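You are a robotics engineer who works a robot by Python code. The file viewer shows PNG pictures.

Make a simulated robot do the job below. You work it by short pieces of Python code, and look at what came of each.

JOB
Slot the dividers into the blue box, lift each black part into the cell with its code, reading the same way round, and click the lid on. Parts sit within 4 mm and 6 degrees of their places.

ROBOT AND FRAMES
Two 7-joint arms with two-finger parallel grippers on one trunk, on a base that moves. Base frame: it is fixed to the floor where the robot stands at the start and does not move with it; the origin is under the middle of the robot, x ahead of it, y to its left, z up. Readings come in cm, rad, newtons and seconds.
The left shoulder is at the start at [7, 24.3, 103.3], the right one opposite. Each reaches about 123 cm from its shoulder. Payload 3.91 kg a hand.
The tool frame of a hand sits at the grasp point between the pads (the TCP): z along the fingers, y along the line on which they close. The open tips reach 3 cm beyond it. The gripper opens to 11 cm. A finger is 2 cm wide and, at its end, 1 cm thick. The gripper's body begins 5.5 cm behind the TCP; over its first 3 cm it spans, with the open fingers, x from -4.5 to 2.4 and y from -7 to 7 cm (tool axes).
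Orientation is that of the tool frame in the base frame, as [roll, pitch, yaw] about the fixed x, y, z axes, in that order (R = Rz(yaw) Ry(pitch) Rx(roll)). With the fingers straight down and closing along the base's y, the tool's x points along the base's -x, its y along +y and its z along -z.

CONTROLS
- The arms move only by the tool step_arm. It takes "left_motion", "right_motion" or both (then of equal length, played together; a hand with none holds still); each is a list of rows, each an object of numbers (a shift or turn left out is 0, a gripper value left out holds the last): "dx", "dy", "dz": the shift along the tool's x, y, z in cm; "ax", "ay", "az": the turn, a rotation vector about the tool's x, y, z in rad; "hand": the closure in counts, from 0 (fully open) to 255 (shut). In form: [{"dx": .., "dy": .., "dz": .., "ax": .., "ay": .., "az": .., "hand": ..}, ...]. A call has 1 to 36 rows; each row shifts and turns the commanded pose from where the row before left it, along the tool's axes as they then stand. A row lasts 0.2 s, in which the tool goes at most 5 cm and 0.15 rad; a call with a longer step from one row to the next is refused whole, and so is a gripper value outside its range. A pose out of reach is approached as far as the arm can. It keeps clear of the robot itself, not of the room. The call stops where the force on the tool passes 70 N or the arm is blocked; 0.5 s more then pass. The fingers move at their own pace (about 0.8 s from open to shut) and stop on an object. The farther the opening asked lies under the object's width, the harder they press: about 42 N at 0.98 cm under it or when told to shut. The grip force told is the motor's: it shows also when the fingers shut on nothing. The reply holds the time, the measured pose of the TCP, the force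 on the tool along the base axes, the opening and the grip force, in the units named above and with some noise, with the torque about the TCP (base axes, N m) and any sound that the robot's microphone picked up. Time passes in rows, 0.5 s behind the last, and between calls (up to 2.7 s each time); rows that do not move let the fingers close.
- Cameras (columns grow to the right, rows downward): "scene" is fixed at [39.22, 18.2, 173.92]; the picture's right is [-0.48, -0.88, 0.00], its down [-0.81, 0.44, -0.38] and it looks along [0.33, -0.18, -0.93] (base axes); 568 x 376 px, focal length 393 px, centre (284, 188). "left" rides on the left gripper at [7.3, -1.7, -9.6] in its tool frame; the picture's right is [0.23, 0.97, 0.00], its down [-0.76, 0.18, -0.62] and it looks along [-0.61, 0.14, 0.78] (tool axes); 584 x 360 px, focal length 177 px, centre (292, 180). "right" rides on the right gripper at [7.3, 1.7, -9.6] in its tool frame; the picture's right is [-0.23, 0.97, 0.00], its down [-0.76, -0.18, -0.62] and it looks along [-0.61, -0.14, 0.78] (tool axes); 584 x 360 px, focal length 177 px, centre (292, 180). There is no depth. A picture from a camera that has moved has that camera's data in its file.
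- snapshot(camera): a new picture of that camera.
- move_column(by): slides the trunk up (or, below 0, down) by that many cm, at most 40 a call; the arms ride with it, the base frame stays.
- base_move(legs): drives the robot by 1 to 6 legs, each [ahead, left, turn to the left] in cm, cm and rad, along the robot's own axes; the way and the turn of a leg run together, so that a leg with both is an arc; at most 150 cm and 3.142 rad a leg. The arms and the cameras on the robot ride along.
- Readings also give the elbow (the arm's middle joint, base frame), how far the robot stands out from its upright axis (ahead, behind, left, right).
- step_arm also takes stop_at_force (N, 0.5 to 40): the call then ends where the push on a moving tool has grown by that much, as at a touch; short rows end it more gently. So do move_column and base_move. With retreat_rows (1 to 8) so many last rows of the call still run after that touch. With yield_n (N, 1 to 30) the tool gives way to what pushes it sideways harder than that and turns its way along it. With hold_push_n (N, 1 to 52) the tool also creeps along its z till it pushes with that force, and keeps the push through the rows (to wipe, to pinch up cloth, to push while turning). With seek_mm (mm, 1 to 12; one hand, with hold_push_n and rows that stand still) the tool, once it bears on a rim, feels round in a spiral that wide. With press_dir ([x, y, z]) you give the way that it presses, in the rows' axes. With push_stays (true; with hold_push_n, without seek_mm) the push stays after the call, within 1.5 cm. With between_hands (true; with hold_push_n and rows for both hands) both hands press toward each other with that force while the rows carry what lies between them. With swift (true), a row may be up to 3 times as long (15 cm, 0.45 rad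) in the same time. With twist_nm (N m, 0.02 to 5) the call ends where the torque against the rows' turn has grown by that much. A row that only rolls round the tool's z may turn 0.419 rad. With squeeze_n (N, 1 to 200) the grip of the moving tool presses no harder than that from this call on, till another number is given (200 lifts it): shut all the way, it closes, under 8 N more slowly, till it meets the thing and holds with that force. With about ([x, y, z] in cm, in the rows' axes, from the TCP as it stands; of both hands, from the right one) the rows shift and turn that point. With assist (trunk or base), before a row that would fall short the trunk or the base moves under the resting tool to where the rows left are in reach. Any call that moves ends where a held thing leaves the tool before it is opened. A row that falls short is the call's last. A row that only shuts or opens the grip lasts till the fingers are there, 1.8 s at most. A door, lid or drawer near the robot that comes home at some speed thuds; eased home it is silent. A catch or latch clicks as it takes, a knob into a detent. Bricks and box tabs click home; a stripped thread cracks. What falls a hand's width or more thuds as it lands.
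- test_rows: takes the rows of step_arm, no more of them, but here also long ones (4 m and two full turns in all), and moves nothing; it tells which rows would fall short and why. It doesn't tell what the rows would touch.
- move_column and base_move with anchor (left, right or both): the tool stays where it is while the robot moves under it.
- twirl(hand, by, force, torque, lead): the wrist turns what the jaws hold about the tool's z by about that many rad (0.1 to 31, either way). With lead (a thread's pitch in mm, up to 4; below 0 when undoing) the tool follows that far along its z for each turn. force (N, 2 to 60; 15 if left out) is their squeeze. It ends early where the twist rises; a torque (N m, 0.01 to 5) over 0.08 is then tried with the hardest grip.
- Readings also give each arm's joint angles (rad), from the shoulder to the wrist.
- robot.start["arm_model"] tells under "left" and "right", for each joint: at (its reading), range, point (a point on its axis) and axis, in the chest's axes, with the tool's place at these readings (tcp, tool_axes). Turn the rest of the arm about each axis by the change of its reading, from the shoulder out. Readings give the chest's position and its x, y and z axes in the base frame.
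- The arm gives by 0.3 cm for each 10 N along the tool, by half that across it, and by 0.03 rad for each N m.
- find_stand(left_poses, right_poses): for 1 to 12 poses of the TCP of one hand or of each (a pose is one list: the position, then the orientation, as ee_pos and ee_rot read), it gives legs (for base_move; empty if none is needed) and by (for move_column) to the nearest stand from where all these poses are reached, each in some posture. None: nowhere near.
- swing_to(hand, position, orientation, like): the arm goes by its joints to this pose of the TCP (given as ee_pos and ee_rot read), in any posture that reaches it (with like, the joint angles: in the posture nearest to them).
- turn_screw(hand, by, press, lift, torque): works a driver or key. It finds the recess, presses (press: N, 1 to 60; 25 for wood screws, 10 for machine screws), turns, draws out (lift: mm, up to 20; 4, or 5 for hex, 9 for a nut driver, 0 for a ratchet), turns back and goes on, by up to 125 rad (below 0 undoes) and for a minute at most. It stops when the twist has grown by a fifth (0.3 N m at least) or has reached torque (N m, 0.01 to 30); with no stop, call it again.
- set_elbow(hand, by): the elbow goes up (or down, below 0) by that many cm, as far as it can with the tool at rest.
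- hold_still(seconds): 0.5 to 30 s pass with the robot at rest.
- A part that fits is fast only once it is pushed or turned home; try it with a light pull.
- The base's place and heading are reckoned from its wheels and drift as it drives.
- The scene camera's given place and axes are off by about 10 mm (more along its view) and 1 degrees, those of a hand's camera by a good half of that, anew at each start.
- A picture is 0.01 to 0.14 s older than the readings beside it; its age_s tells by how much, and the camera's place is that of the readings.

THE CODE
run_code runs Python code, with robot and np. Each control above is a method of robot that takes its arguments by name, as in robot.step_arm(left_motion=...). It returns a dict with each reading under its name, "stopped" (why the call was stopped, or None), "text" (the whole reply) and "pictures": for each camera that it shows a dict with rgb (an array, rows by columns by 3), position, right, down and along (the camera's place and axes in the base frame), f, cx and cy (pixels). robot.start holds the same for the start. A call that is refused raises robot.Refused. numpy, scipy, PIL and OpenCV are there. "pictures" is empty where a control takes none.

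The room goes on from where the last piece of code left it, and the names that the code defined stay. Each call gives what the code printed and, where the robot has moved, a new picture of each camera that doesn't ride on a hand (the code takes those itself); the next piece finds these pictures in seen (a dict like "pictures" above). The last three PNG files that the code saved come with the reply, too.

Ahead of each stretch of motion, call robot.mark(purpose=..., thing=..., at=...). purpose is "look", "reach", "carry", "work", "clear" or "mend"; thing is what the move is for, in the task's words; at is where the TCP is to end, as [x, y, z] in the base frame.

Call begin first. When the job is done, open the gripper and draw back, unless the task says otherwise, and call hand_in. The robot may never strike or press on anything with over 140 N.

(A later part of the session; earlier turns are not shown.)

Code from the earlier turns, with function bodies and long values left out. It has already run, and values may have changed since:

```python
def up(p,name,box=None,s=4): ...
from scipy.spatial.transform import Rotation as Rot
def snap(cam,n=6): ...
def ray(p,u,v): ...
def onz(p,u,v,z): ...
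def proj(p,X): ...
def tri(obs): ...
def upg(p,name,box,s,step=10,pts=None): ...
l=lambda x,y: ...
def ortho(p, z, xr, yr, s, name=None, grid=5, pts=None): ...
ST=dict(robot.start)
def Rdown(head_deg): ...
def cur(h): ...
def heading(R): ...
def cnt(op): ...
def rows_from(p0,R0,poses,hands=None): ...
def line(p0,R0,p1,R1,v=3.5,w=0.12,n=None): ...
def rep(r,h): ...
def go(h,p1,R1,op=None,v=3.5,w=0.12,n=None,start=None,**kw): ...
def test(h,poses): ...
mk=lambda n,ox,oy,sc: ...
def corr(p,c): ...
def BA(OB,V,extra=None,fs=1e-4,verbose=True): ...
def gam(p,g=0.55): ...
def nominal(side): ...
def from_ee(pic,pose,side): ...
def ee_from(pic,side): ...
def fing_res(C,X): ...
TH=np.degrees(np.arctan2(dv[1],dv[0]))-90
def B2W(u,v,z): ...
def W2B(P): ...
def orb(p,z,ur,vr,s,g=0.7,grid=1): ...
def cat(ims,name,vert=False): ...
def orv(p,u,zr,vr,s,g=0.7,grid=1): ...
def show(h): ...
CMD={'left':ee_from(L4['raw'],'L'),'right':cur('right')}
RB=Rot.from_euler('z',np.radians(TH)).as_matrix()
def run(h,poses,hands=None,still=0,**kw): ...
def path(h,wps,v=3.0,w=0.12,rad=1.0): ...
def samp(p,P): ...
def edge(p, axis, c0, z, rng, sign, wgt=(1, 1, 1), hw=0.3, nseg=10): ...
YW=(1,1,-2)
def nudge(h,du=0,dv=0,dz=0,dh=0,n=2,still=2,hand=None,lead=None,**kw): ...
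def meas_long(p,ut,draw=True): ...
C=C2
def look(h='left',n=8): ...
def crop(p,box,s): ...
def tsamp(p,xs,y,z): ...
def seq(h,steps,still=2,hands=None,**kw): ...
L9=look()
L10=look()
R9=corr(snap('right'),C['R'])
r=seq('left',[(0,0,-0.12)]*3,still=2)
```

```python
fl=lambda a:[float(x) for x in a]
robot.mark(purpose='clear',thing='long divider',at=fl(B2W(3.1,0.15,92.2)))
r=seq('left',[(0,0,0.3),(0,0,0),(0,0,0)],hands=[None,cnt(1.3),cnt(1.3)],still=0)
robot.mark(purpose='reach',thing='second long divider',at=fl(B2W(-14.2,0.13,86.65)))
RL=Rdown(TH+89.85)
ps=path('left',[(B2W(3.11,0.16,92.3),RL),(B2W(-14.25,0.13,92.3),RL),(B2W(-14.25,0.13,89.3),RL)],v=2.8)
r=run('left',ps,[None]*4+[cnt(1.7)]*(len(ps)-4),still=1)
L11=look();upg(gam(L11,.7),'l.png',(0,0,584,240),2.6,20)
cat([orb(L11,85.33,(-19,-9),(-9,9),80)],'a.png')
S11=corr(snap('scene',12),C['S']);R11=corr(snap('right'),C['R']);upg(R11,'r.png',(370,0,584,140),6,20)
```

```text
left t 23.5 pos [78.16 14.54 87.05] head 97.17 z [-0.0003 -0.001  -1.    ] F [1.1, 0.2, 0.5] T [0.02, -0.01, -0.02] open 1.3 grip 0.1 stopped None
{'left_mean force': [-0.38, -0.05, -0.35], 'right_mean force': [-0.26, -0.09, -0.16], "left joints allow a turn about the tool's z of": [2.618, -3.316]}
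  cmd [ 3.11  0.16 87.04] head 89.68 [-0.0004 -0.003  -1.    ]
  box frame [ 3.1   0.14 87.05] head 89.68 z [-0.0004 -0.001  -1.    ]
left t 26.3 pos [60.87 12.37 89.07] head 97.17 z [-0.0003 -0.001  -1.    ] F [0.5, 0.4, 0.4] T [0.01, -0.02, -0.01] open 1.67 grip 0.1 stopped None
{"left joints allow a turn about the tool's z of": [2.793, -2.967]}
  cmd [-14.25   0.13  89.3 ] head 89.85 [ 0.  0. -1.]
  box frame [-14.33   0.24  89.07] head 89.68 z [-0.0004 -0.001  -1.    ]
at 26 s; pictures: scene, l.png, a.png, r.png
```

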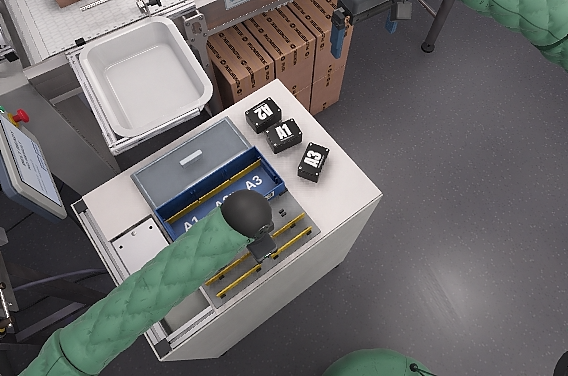

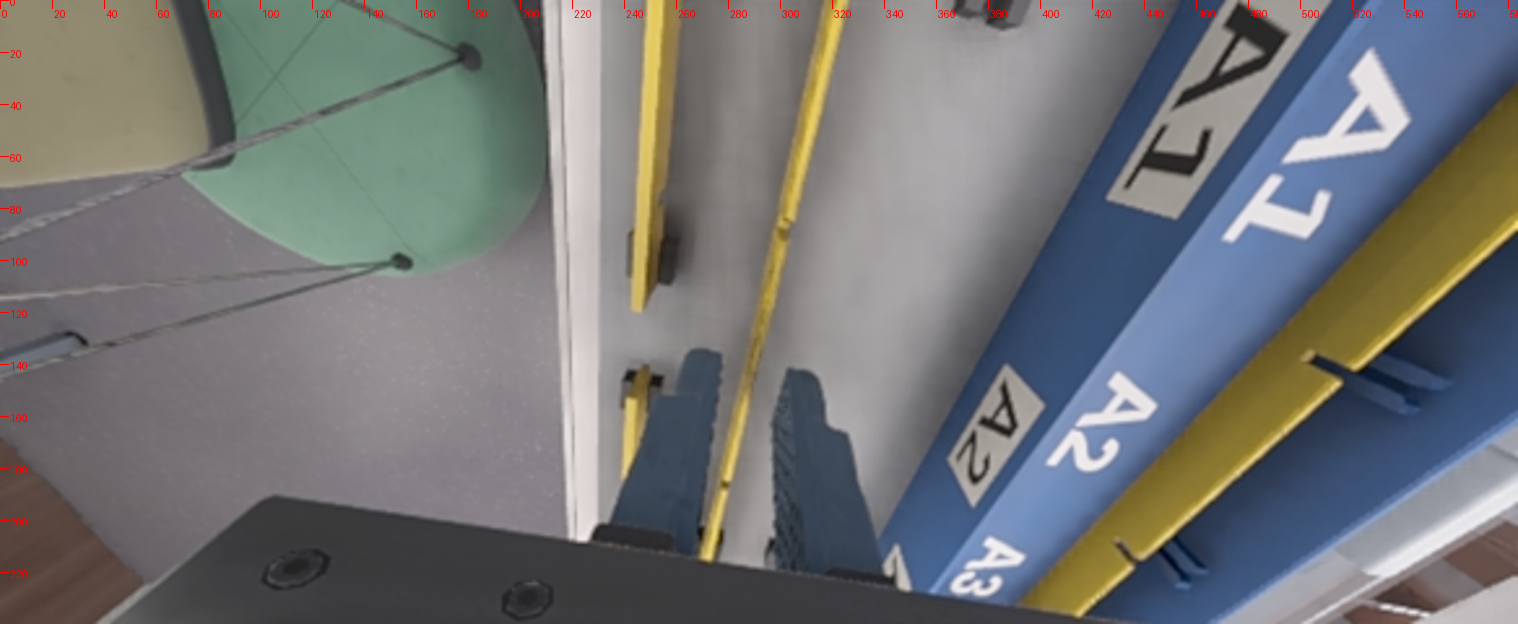

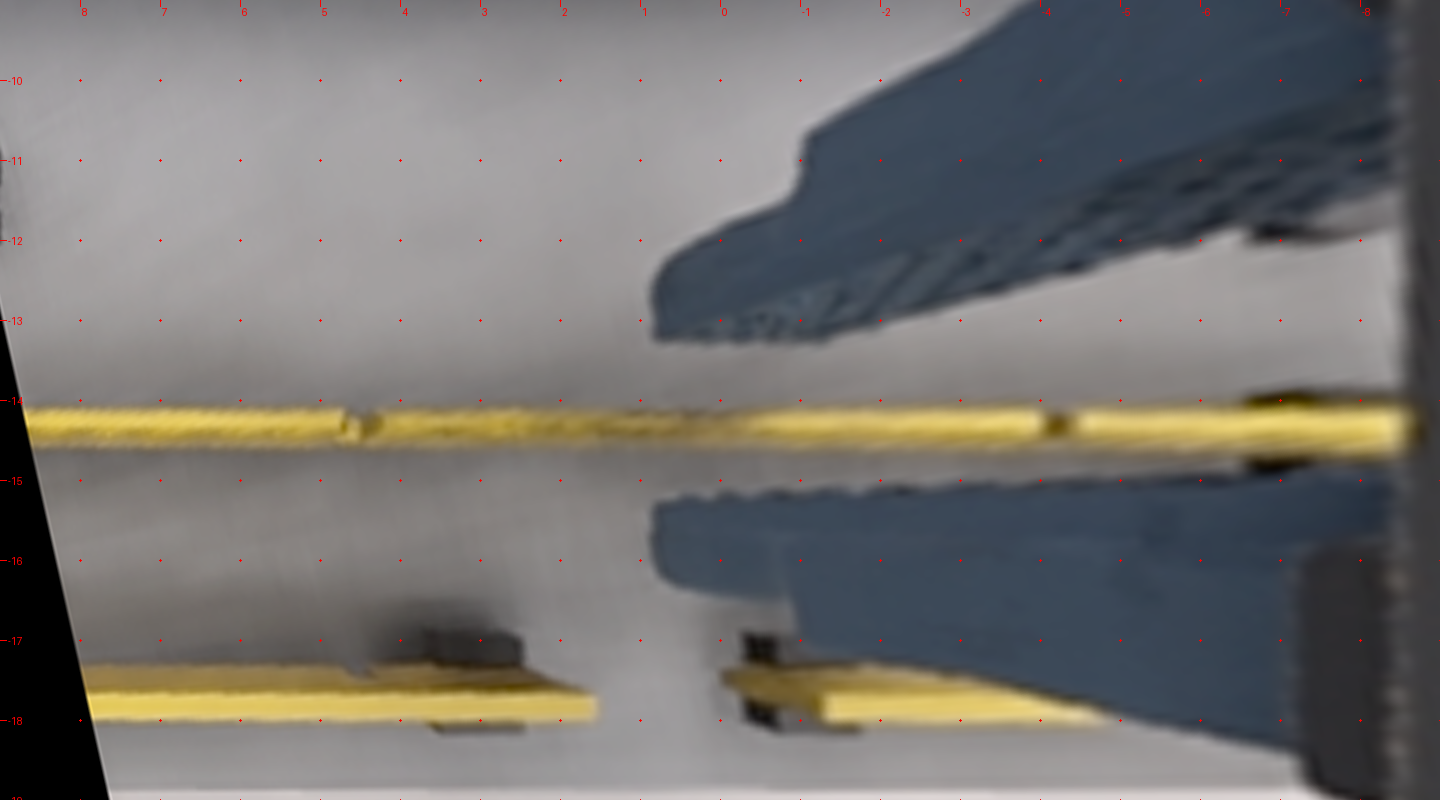

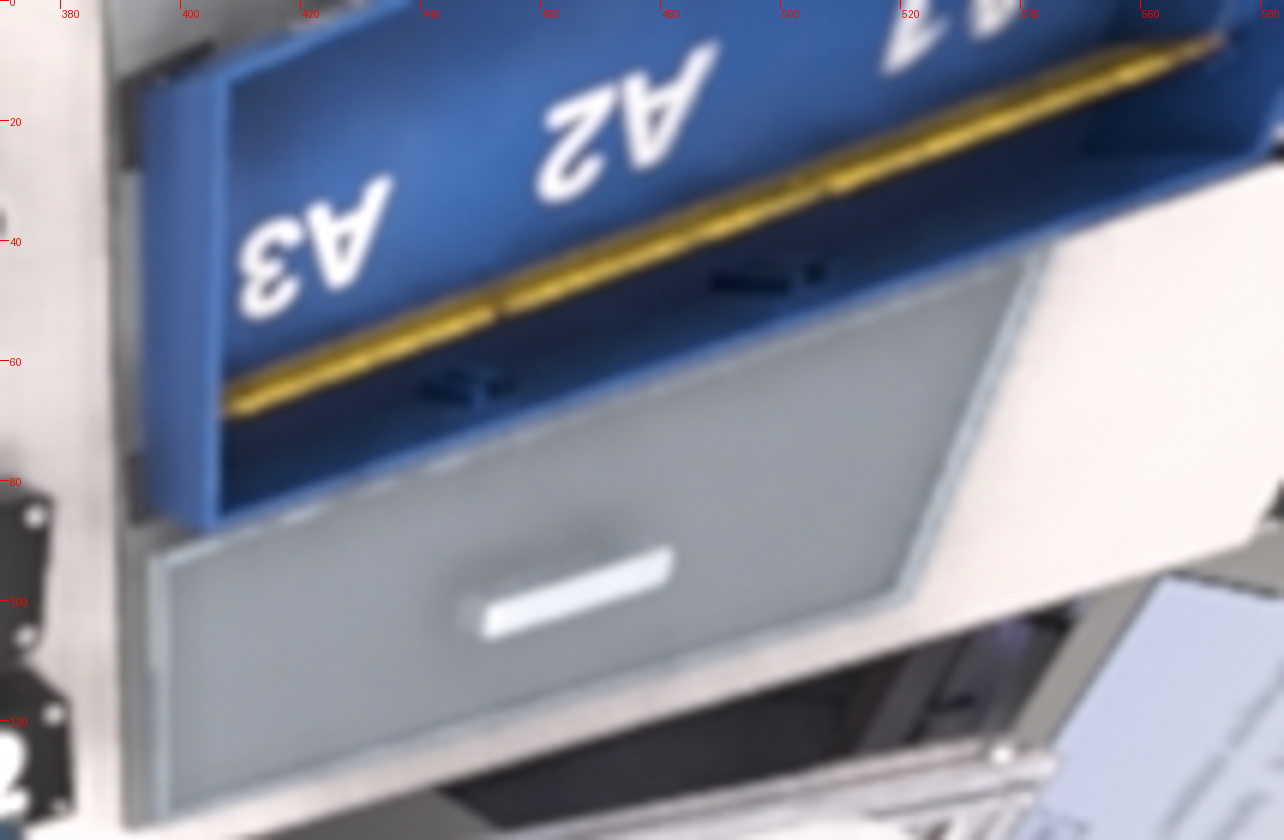

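```python
r=seq('left',[(0.08,-0.05,-0.9),(0,0,-0.9),(0,0,-0.62),(0,0,0)]+[(0,0,0)]*4,hands=[None]*4+[255]*4,still=1)
L12=look();cat([orb(L12,85.33,(-19,-12),(-9,9),80)],'b.png')
assert 0.1<ST['left_opening']<0.4
robot.mark(purpose='carry',thing='second long divider',at=fl(B2W(-3.13,0.1,87.1)))
c=W2B(CMD['left'][0])
ps=path('left',[(B2W(c[0],c[1],93.3),RL),(B2W(-4.5,0.05,93.3),RL),(B2W(-3.0,0.0,92.2),RL)],v=2.5)
r=run('left',ps,still=3)
L13=look();meas_long(L13,-3.13);upg(gam(L13,.7),'l.png',(0,0,584,240),2.6,20)
```

```text
left t 28.6 pos [61.1  12.24 86.81] head 97.17 z [-0.0017  0.0008 -1.    ] F [0.2, -0.1, 1.9] T [0.13, 0.03, 0.06] open 0.21 grip 41.9 stopped None
{'left_mean force': [-0.16, -0.01, 0.5], 'right_mean force': [-0.01, 0.1, 0.1], "left joints allow a turn about the tool's z of": [2.793, -2.967]}
  cmd [-14.17   0.08  86.88] head 89.85 [ 0.  0. -1.]
  box frame [-14.12   0.08  86.81] head 89.68 z [-0.0016  0.001  -1.    ]
left t 31.1 pos [72.18 13.73 92.16] head 97.17 z [-0.0017  0.0008 -1.    ] F [0.6, 0.3, -0.1] T [0.0, 0.02, -0.02] open 0.21 grip 42.5 stopped None
{'left_mean force': [0.4, 0.3, -0.56], 'right_mean force': [-0.18, 0.06, 0.38], "left joints allow a turn about the tool's z of": [2.618, -3.316]}
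  cmd [-3.   0.  92.2] head 89.85 [ 0.  0. -1.]
  box frame [-2.94  0.11 92.16] head 89.68 z [-0.0016  0.001  -1.    ]
[[-5.879, 0.11, 0.004], [-6.098, -0.02, 0.004], [5.768, 0.31, 0.003], [6.026, 0.13, 0.003]] [[-2.881, 0.49, 0.005], [-3.109, 0.12, 0.005]]
div u rel box at v=4.5: -2.936  need du -0.194; box slope 0.13 div slope 0.30 need dh 0.17
at 31 s; pictures: scene, b.png, a.png, l.png
```

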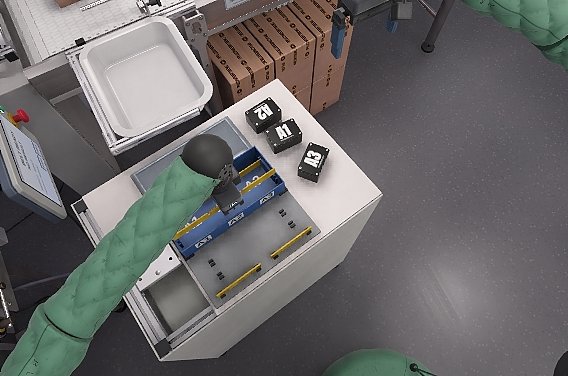

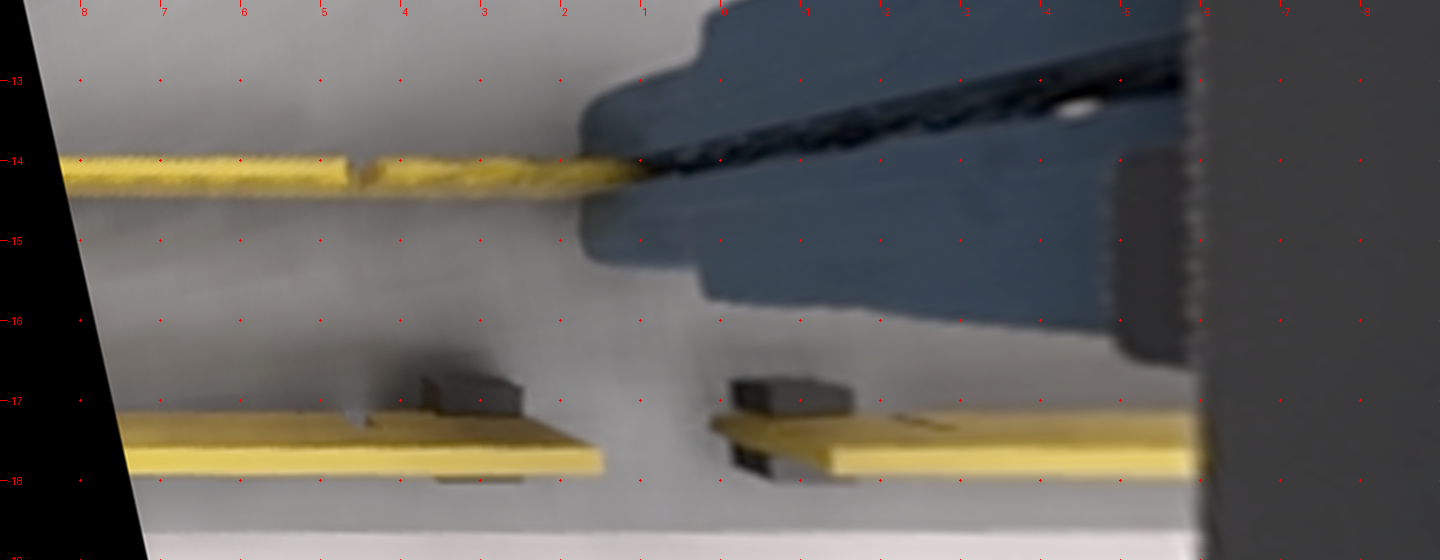

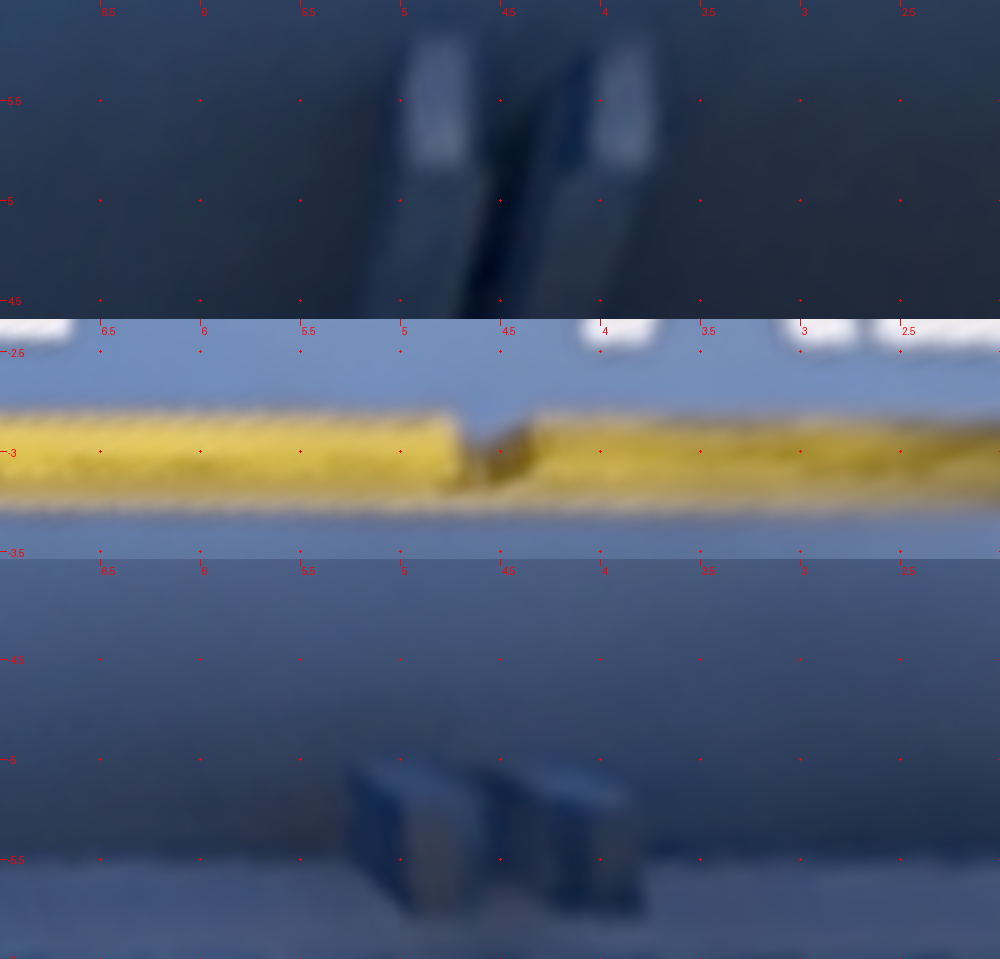

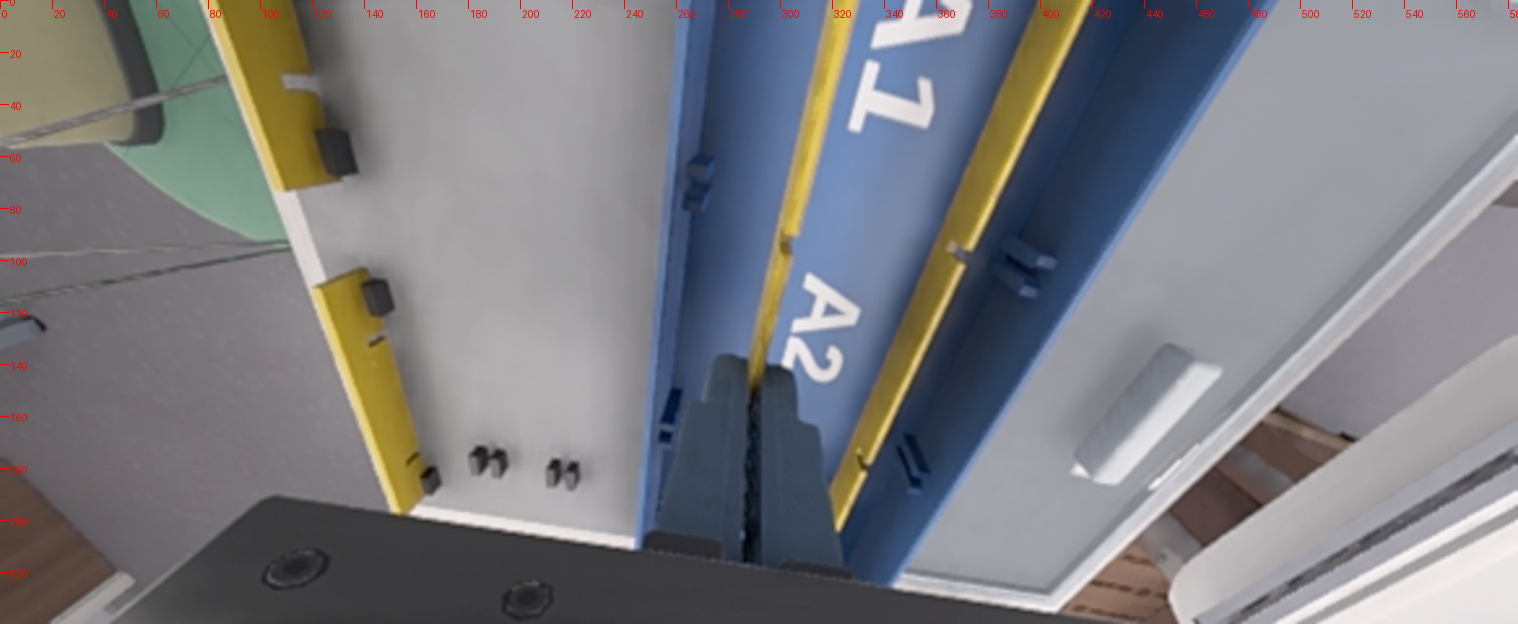

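```python
GD=1.45
r=seq('left',[(-0.19,-0.075,-0.1),(0,0,-0.1),(0,0,-0.1)]+[(0,0,-0.15)]*4+[(0,0,-0.26)]*4,stop_at_force=3)
L14=look();meas_long(L14,-3.13)
```

```text
left t 33.9 pos [72.   13.52 90.32] head 97.17 z [-0.0017  0.0008 -1.    ] F [-0.5, 0.1, -0.7] T [-0.01, -0.02, 0.0] open 0.21 grip 42.1 stopped None
{'left_mean force': [0.3, -0.06, -0.07], 'right_mean force': [0.03, 0.08, 0.0], "left joints allow a turn about the tool's z of": [2.618, -3.142]}
  cmd [-3.19 -0.07 90.26] head 89.85 [ 0.  0. -1.]
  box frame [-3.14 -0.07 90.32] head 89.68 z [-0.0016  0.001  -1.    ]
[[-5.87, 0.0, 0.0], [-6.104, -0.06, 0.004], [5.87, 0.22, 0.003], [6.123, 0.08, 0.003]] [[-3.072, 0.49, 0.011], [-3.296, 0.1, 0.006]]
div u rel box at v=4.5: -3.170  need du 0.040; box slope 0.06 div slope 0.29 need dh 0.23
at 34 s; pictures: scene, a.png
```

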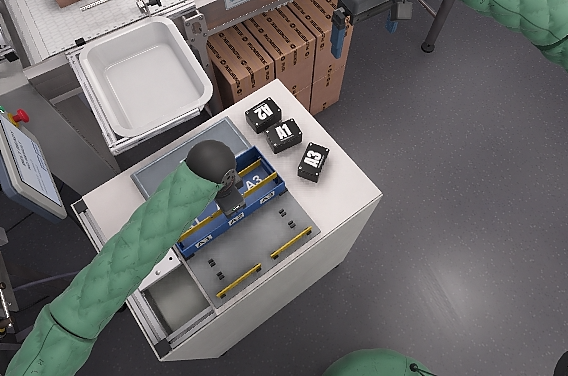

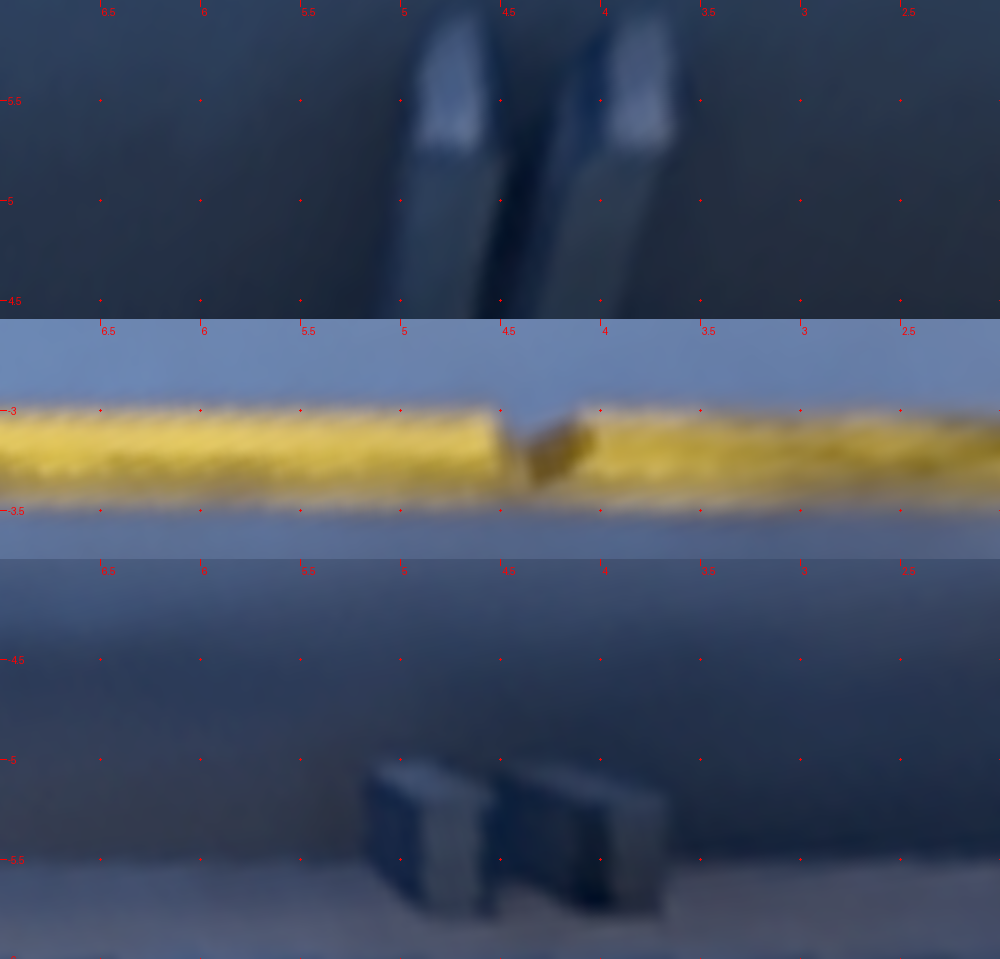

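```python
r=seq('left',[(0.05,0.02,-0.1,0.1)]+[(0,0,-0.16)]*5+[(0,0,-0.3)]*7+[(0,0,-0.12)]*5,stop_at_force=6)
L15=look();upg(gam(L15,.7),'l.png',(0,0,584,240),2.6,20)
R9=corr(snap('right'),C['R']);upg(R9,'r.png',(370,0,584,140),6,20)
```

```text
left t 37.7 pos [71.94 13.58 87.16] head 97.17 z [-0.0017  0.0008 -1.    ] F [0.4, -0.3, 2.1] T [0.02, -0.02, 0.04] open 0.21 grip 42.0 stopped stopped in row 17 (left hand): the force on the tool changed by as much as was asked; the commanded pose now lies on the row's line, as far along as the tool got
{"left joints allow a turn about the tool's z of": [2.618, -3.142], 'stopped in row 17 (left hand)': "the force on the tool changed by as much as was asked; the commanded pose now lies on the row's line, as far along as the tool got"}
  cmd [-3.19 -0.   87.16] head 89.68 [-0.0016  0.001  -1.    ]
  box frame [-3.19 -0.   87.16] head 89.68 z [-0.0016  0.001  -1.    ]
at 38 s; pictures: scene, l.png, r.png
```

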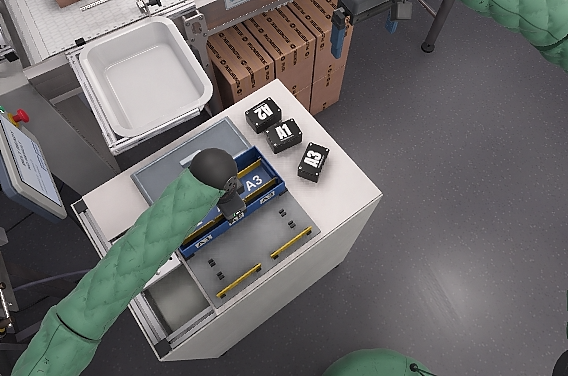

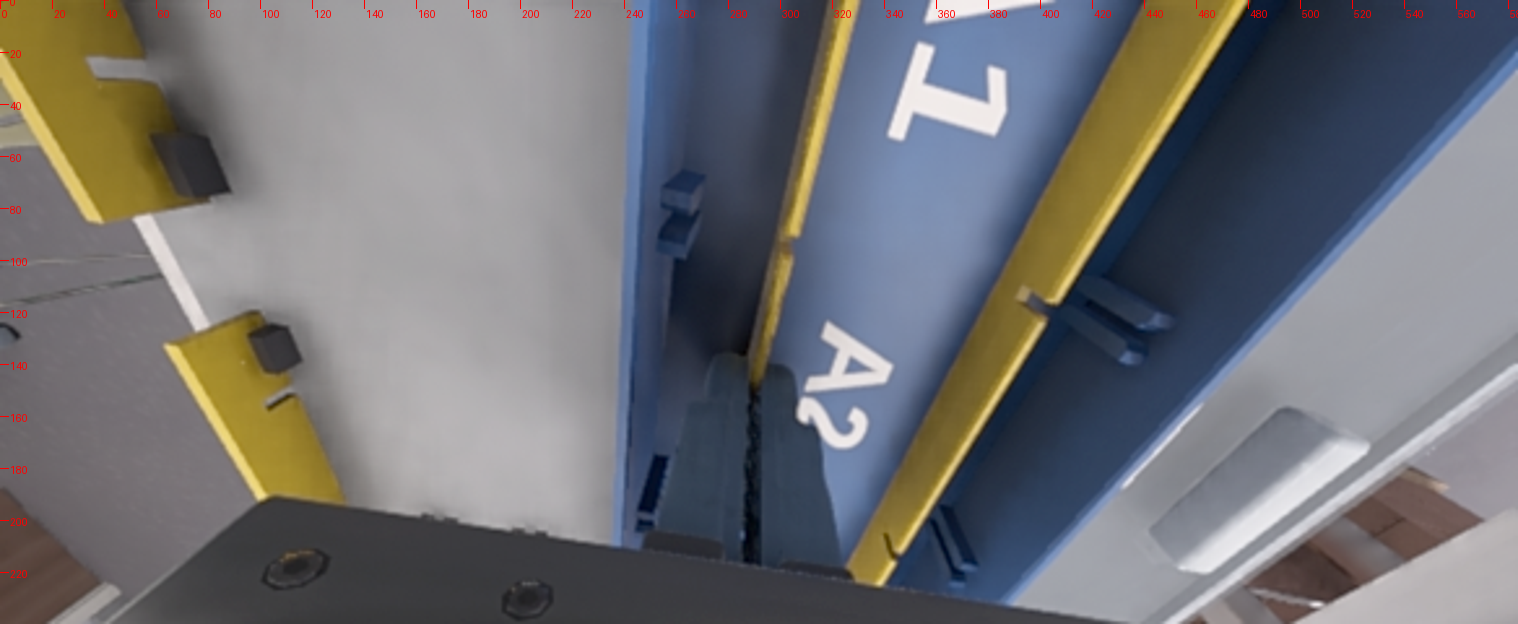

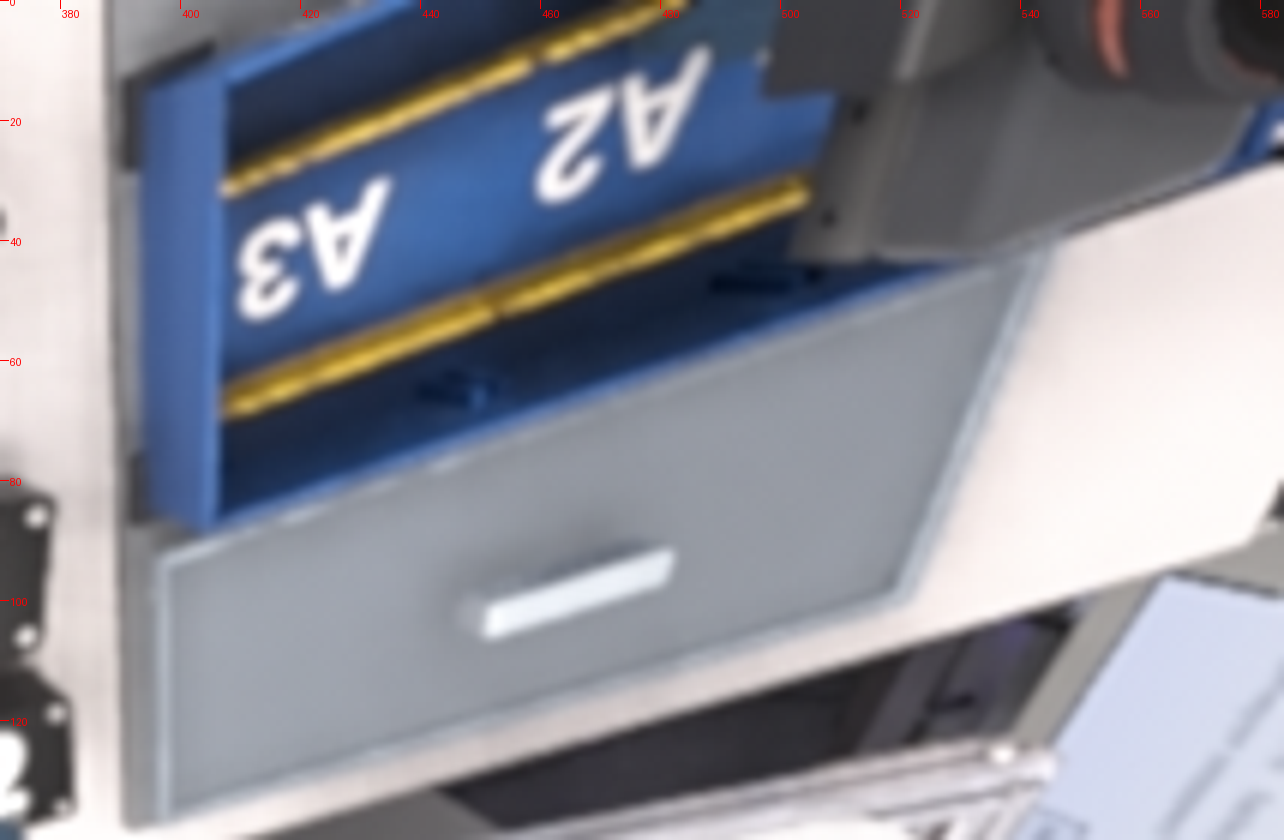

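```python
robot.mark(purpose='clear',thing='second long divider',at=fl(B2W(-3.19,0,92.3)))
r=seq('left',[(0,0,0),(0,0,0)],hands=[cnt(1.3),cnt(1.3)],still=0)
robot.mark(purpose='reach',thing='short divider',at=fl(B2W(-17.82,7.33,86.7)))
c=W2B(CMD['left'][0])
ps=path('left',[(B2W(c[0],c[1],92.4),RL),(B2W(-17.8,7.33,92.4),RL),(B2W(-17.8,7.33,89.3),RL)],v=2.8)
r=run('left',ps,[None]*4+[cnt(1.7)]*(len(ps)-4),still=2)
L16=look();upg(gam(L16,.7),'l.png',(0,0,584,240),2.6,20)
cat([orb(L16,85.33,(-20,-15),(-2,16),80)],'a.png')
S16=corr(snap('scene',12),C['S']);cat([orb(S16,85.7,(-7,7),(-15,15),45)],'b.png')
```

```text
left t 38.5 pos [71.9  13.54 87.11] head 97.17 z [-0.0037  0.0005 -1.    ] F [0.1, 0.1, -0.1] T [0.03, -0.01, 0.01] open 1.26 grip 0.2 stopped None
{'left_mean force': [0.05, -0.24, 0.69], 'right_mean force': [0.01, -0.12, -0.07], "left joints allow a turn about the tool's z of": [2.618, -3.142]}
  cmd [-3.19 -0.   87.16] head 89.68 [-0.0016  0.001  -1.    ]
  box frame [-3.24 -0.04 87.11] head 89.68 z [-0.0036  0.001  -1.    ]
left t 41.2 pos [56.58 18.8  89.29] head 97.57 z [ 0.0038 -0.0015 -1.    ] F [-0.7, -0.7, -0.6] T [0.04, 0.01, -0.02] open 1.71 grip 0.1 stopped None
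{'left_mean force': [-0.33, 0.1, -0.44], 'right_mean force': [-0.01, 0.06, -0.26], "left joints allow a turn about the tool's z of": [2.793, -3.142]}
  cmd [-17.8    7.33  89.3 ] head 89.85 [ 0.  0. -1.]
  box frame [-17.74   7.18  89.29] head 90.08 z [ 0.0036 -0.002  -1.    ]
at 41 s; pictures: scene, l.png, a.png, b.png
```

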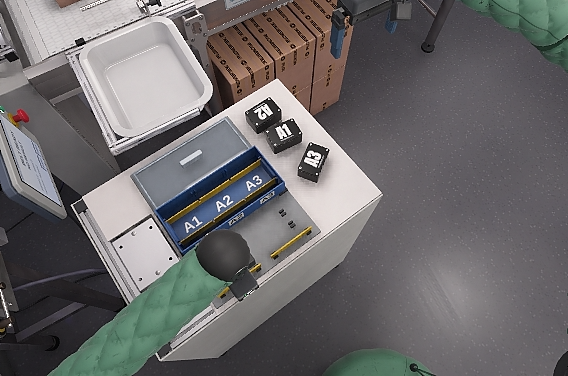

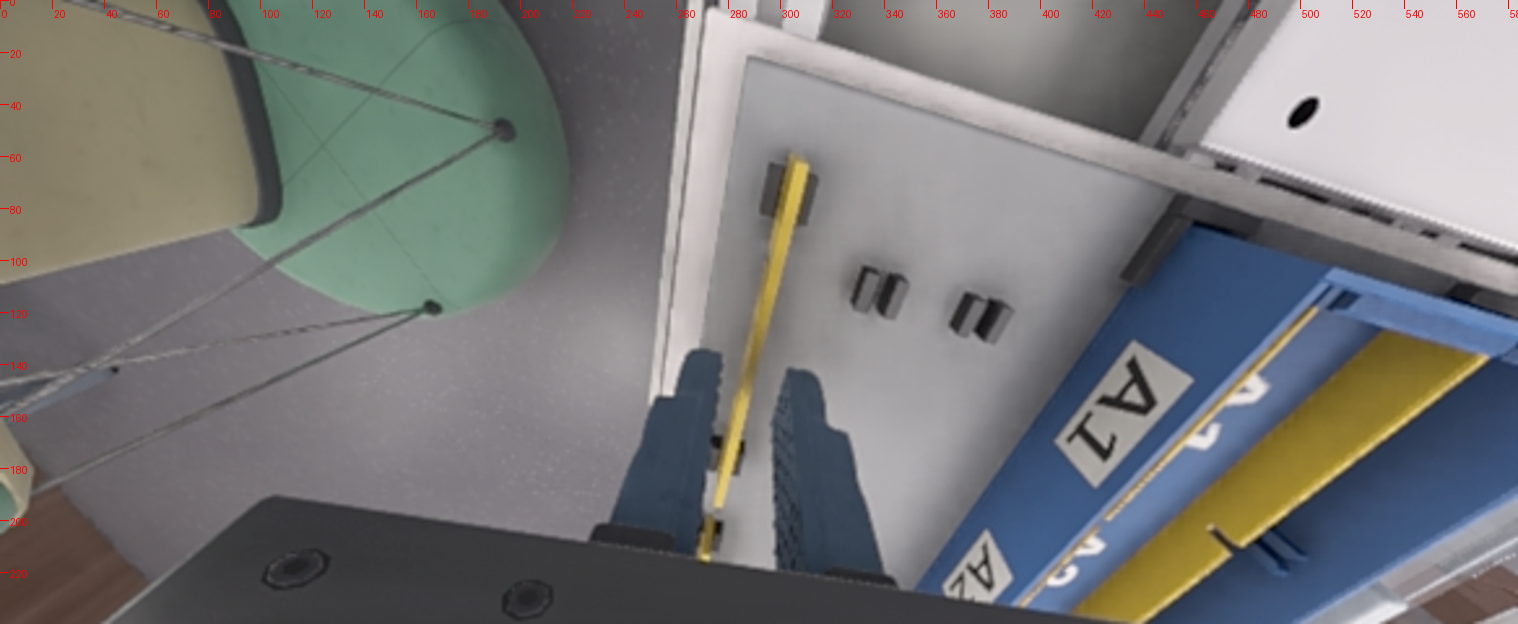

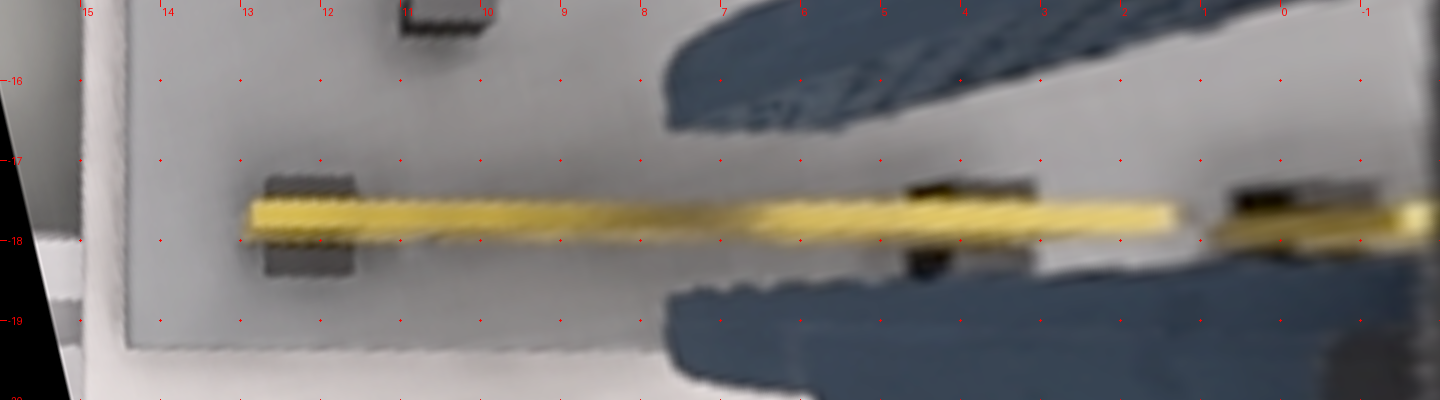

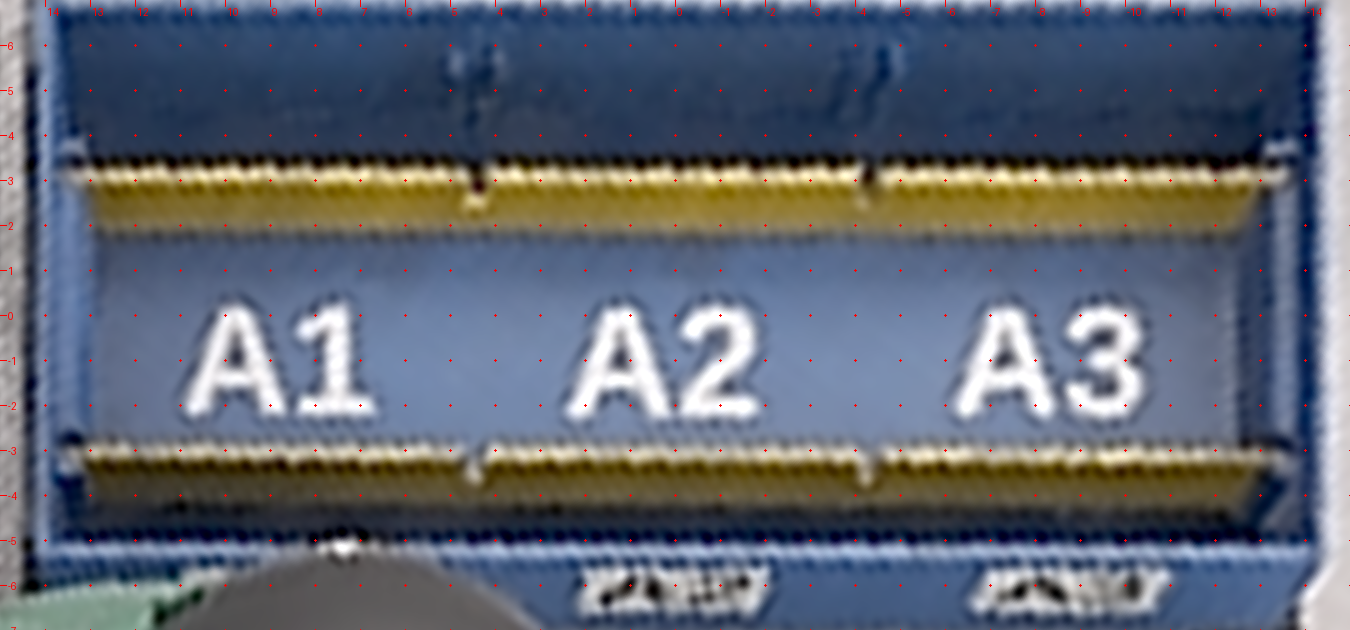

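```python
r=seq('left',[(0.06,-0.07,-1.0),(0,0,-1.0),(0,0,-0.62),(0,0,0)]+[(0,0,0)]*4,hands=[None]*4+[255]*4,still=1)
L17=look();cat([orb(L17,85.33,(-20,-15),(-2,16),80)],'b.png')
assert 0.1<ST['left_opening']<0.45
GD=ST['left_ee_pos'][2]-85.33
robot.mark(purpose='carry',thing='short divider',at=fl(B2W(0,4.35,87.1)))
c=W2B(CMD['left'][0]);RS=Rdown(TH+180)
ps=path('left',[(B2W(c[0],c[1],88.7),RL),(B2W(-15.5,7,93.3),Rdown(TH+105)),(B2W(-1.5,4.5,93.3),Rdown(TH+175)),(B2W(0,4.35,92.2),RS)],v=2.5,w=0.125)
print([W2B(p).round(1).tolist() for p,_ in ps])
r=run('left',ps,still=3)
L18=look();upg(gam(L18,.7),'l.png',(0,0,584,240),2.6,20)
cat([orb(L18,87.72,(-8,7),(-5,14),60)],'a.png')
```

```text
left t 43.5 pos [56.5  18.75 86.7 ] head 97.57 z [ 0.0018 -0.0018 -1.    ] F [-0.4, -0.1, 0.9] T [0.02, 0.0, 0.02] open 0.2 grip 42.1 stopped None
{'left_mean force': [-0.04, -0.05, 0.09], 'right_mean force': [0.02, -0.08, -0.18], "left joints allow a turn about the tool's z of": [2.793, -2.967]}
  cmd [-17.74   7.26  86.68] head 89.85 [ 0.  0. -1.]
  box frame [-17.83   7.14  86.7 ] head 90.08 z [ 0.0016 -0.002  -1.    ]
[[-17.7, 7.3, 87.9], [-17.4, 7.2, 89.3], [-16.7, 7.1, 90.9], [-15.8, 7.0, 92.5], [-14.7, 6.9, 93.3], [-13.5, 6.6, 93.3], [-12.1, 6.4, 93.3], [-10.7, 6.2, 93.3], [-9.4, 5.9, 93.3], [-8.0, 5.7, 93.3], [-6.7, 5.4, 93.3], [-5.4, 5.2, 93.3], [-4.2, 5.0, 93.3], [-3.0, 4.8, 93.3], [-2.0, 4.6, 93.2], [-1.0, 4.5, 92.8], [0.0, 4.4, 92.2]]
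left t 47.6 pos [74.48 18.14 92.34] head -172.40 z [ 0.0086  0.0038 -1.    ] F [-0.2, -0.2, 0.6] T [0.02, 0.01, -0.01] open 0.2 grip 42.2 stopped None
{'left_mean force': [-0.16, -0.26, -0.27], 'right_mean force': [0.22, 0.22, -0.32], "left joints allow a turn about the tool's z of": [4.189, -1.745]}
  cmd [ 0.    4.35 92.2 ] head 180.00 [ 0.  0. -1.]
  box frame [-0.08  4.19 92.34] head -179.90 z [ 0.009   0.0026 -1.    ]
at 48 s; pictures: scene, b.png, l.png, a.png
```

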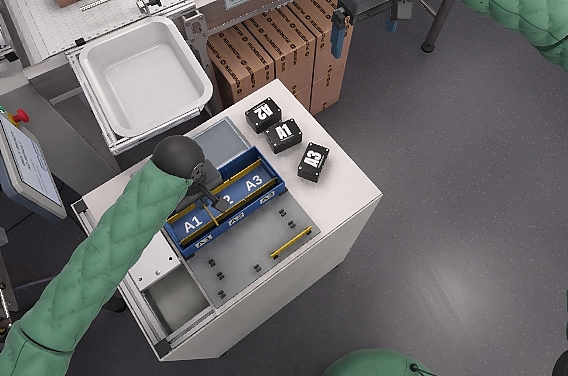

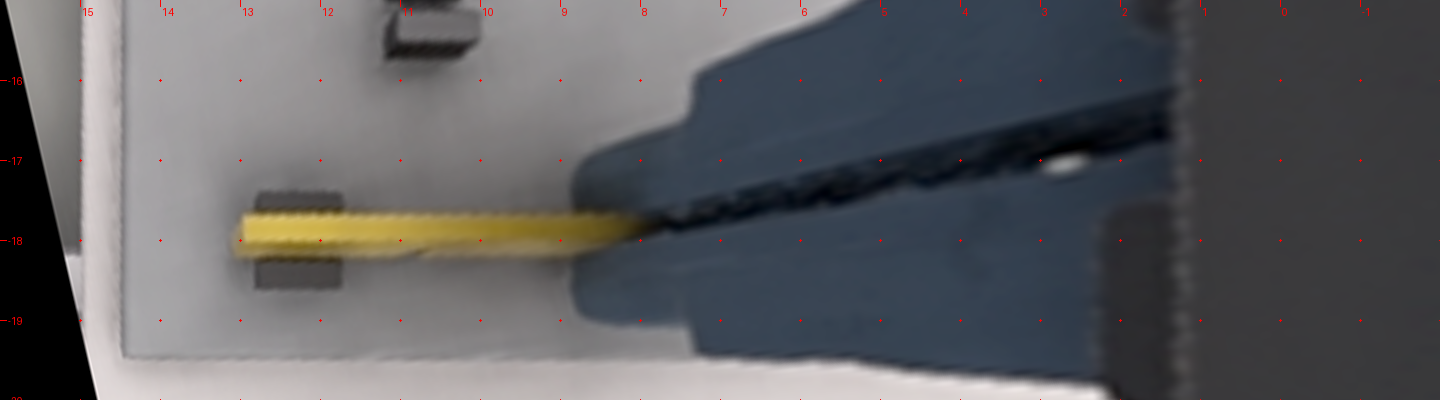

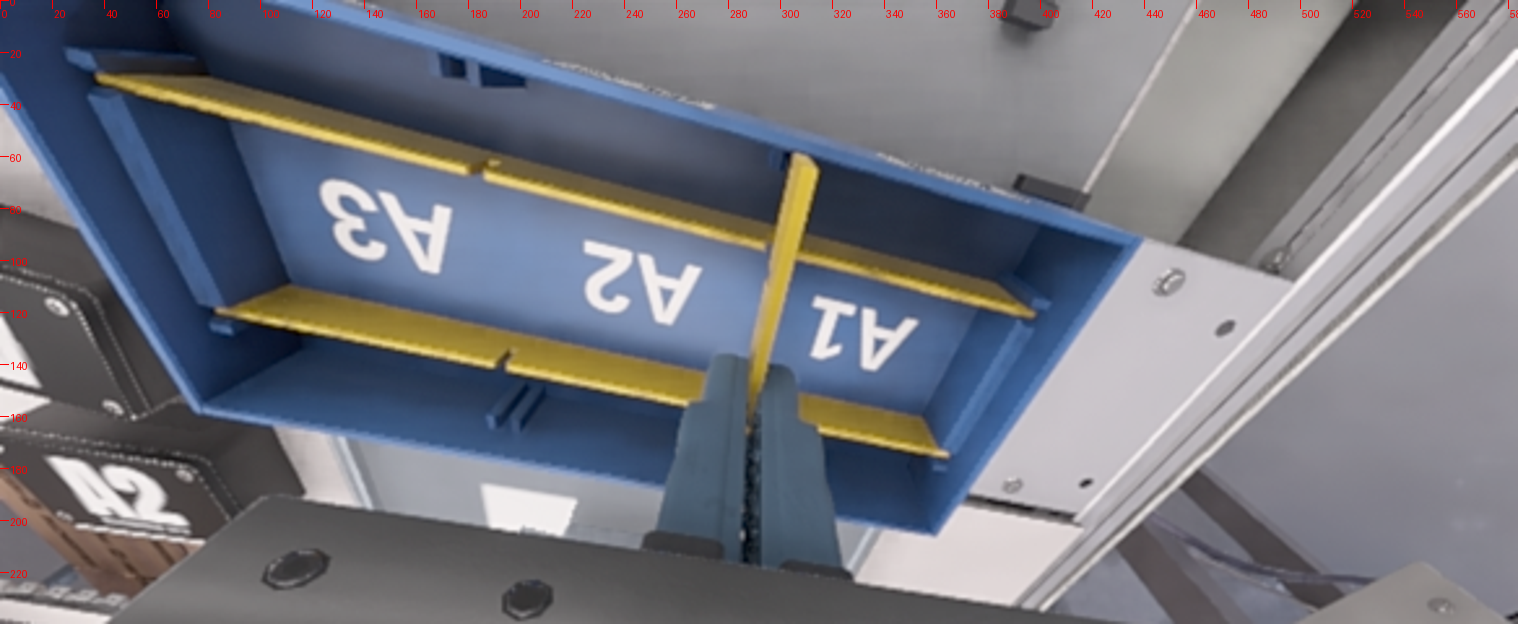

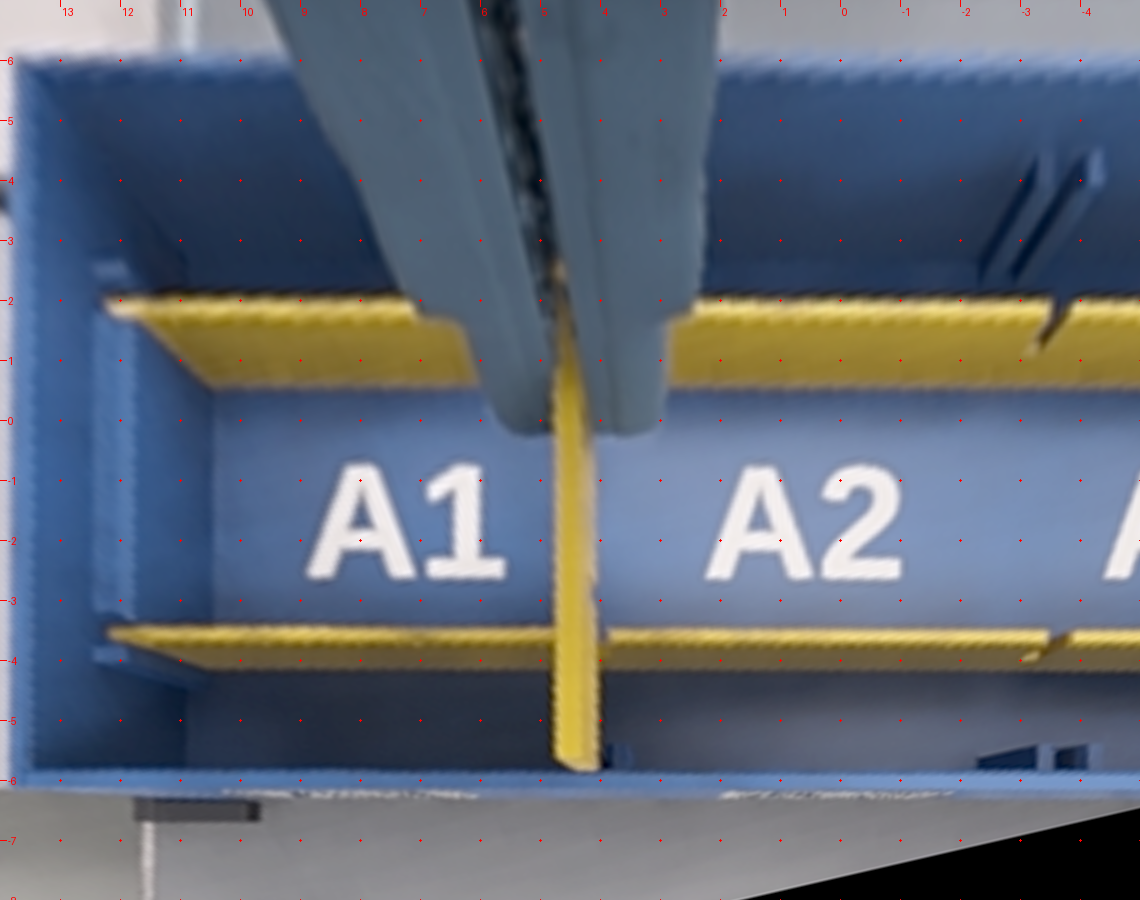

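```python
def meas_short(p,vt):
    pw,R=p['pose'];tcp=W2B(pw)
    rg=(-6,2) if vt>0 else (-2,9)
    e=dict(nin=edge(p,'u',-5.82,87.72,rg,-1),fin=edge(p,'u',5.82,87.72,(-12,0) if vt>0 else (3,12),1),lin=edge(p,'v',13.6,87.72,(-5,3),1),rin=edge(p,'v',-13.7,87.72,(0,4) if vt>0 else (-5,3),-1),
      d2far=edge(p,'u',-3.0,85.7,(-3.5,3),-1,YW),d1far=edge(p,'u',3.26,85.7,(-3.5,1) if vt>0 else (-1,3.5),-1,YW))
    print({k:tuple(map(float,v)) for k,v in e.items()})
    for nm,q in (('near bot',(5.75,0,GD+2.5)),('far bot',(-5.75,0,GD+2.5))): print(nm,W2B(pw+R@q).round(2))
    zt=tcp[2]-GD
    print('div left top',edge(p,'v',tcp[1]+.15,zt,(-5.3,-1.8),-1,YW),'right bot',edge(p,'v',tcp[1]-.15,zt-2.5,(-5.3,-1.8),1,YW))
    r1=np.concatenate([np.array(orb(p,z,(-6.5,-2.5),(vt-1.2,vt+1.2),150,grid=.5)) for z in (zt,zt-2.5,86.0,85.7)],1)
    r2=np.concatenate([np.array(orb(p,z,ur,(-vt-1.2,-vt+1.2),150,grid=.5)) for z,ur in ((85.7,(2.5,6.5)),(86,(2.5,6.5)),(86.0,(-6.5,-2.5)),(85.7,(-6.5,-2.5)))],1)
    w=min(r1.shape[1],r2.shape[1]);cat([r1[:,:w],r2[:,:w]],'a.png',True)
meas_short(L18,4.35)
```

```text
{'nin': (-5.903, -0.16, 0.019), 'fin': (5.861, 0.11, 0.025), 'lin': (13.821, -0.27, 0.003), 'rin': (-14.0, 0.0, 0.0), 'd2far': (-3.019, 0.17, 0.003), 'd1far': (3.259, -0.16, 0.003)}
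near bot [-5.8   4.19 88.42]
far bot [ 5.7   4.21 88.52]
div left top (np.float64(4.291), np.float64(-0.39), np.float64(0.006)) right bot (np.float64(4.077), np.float64(1.17), np.float64(0.009))
at 48 s; pictures: a.png
```

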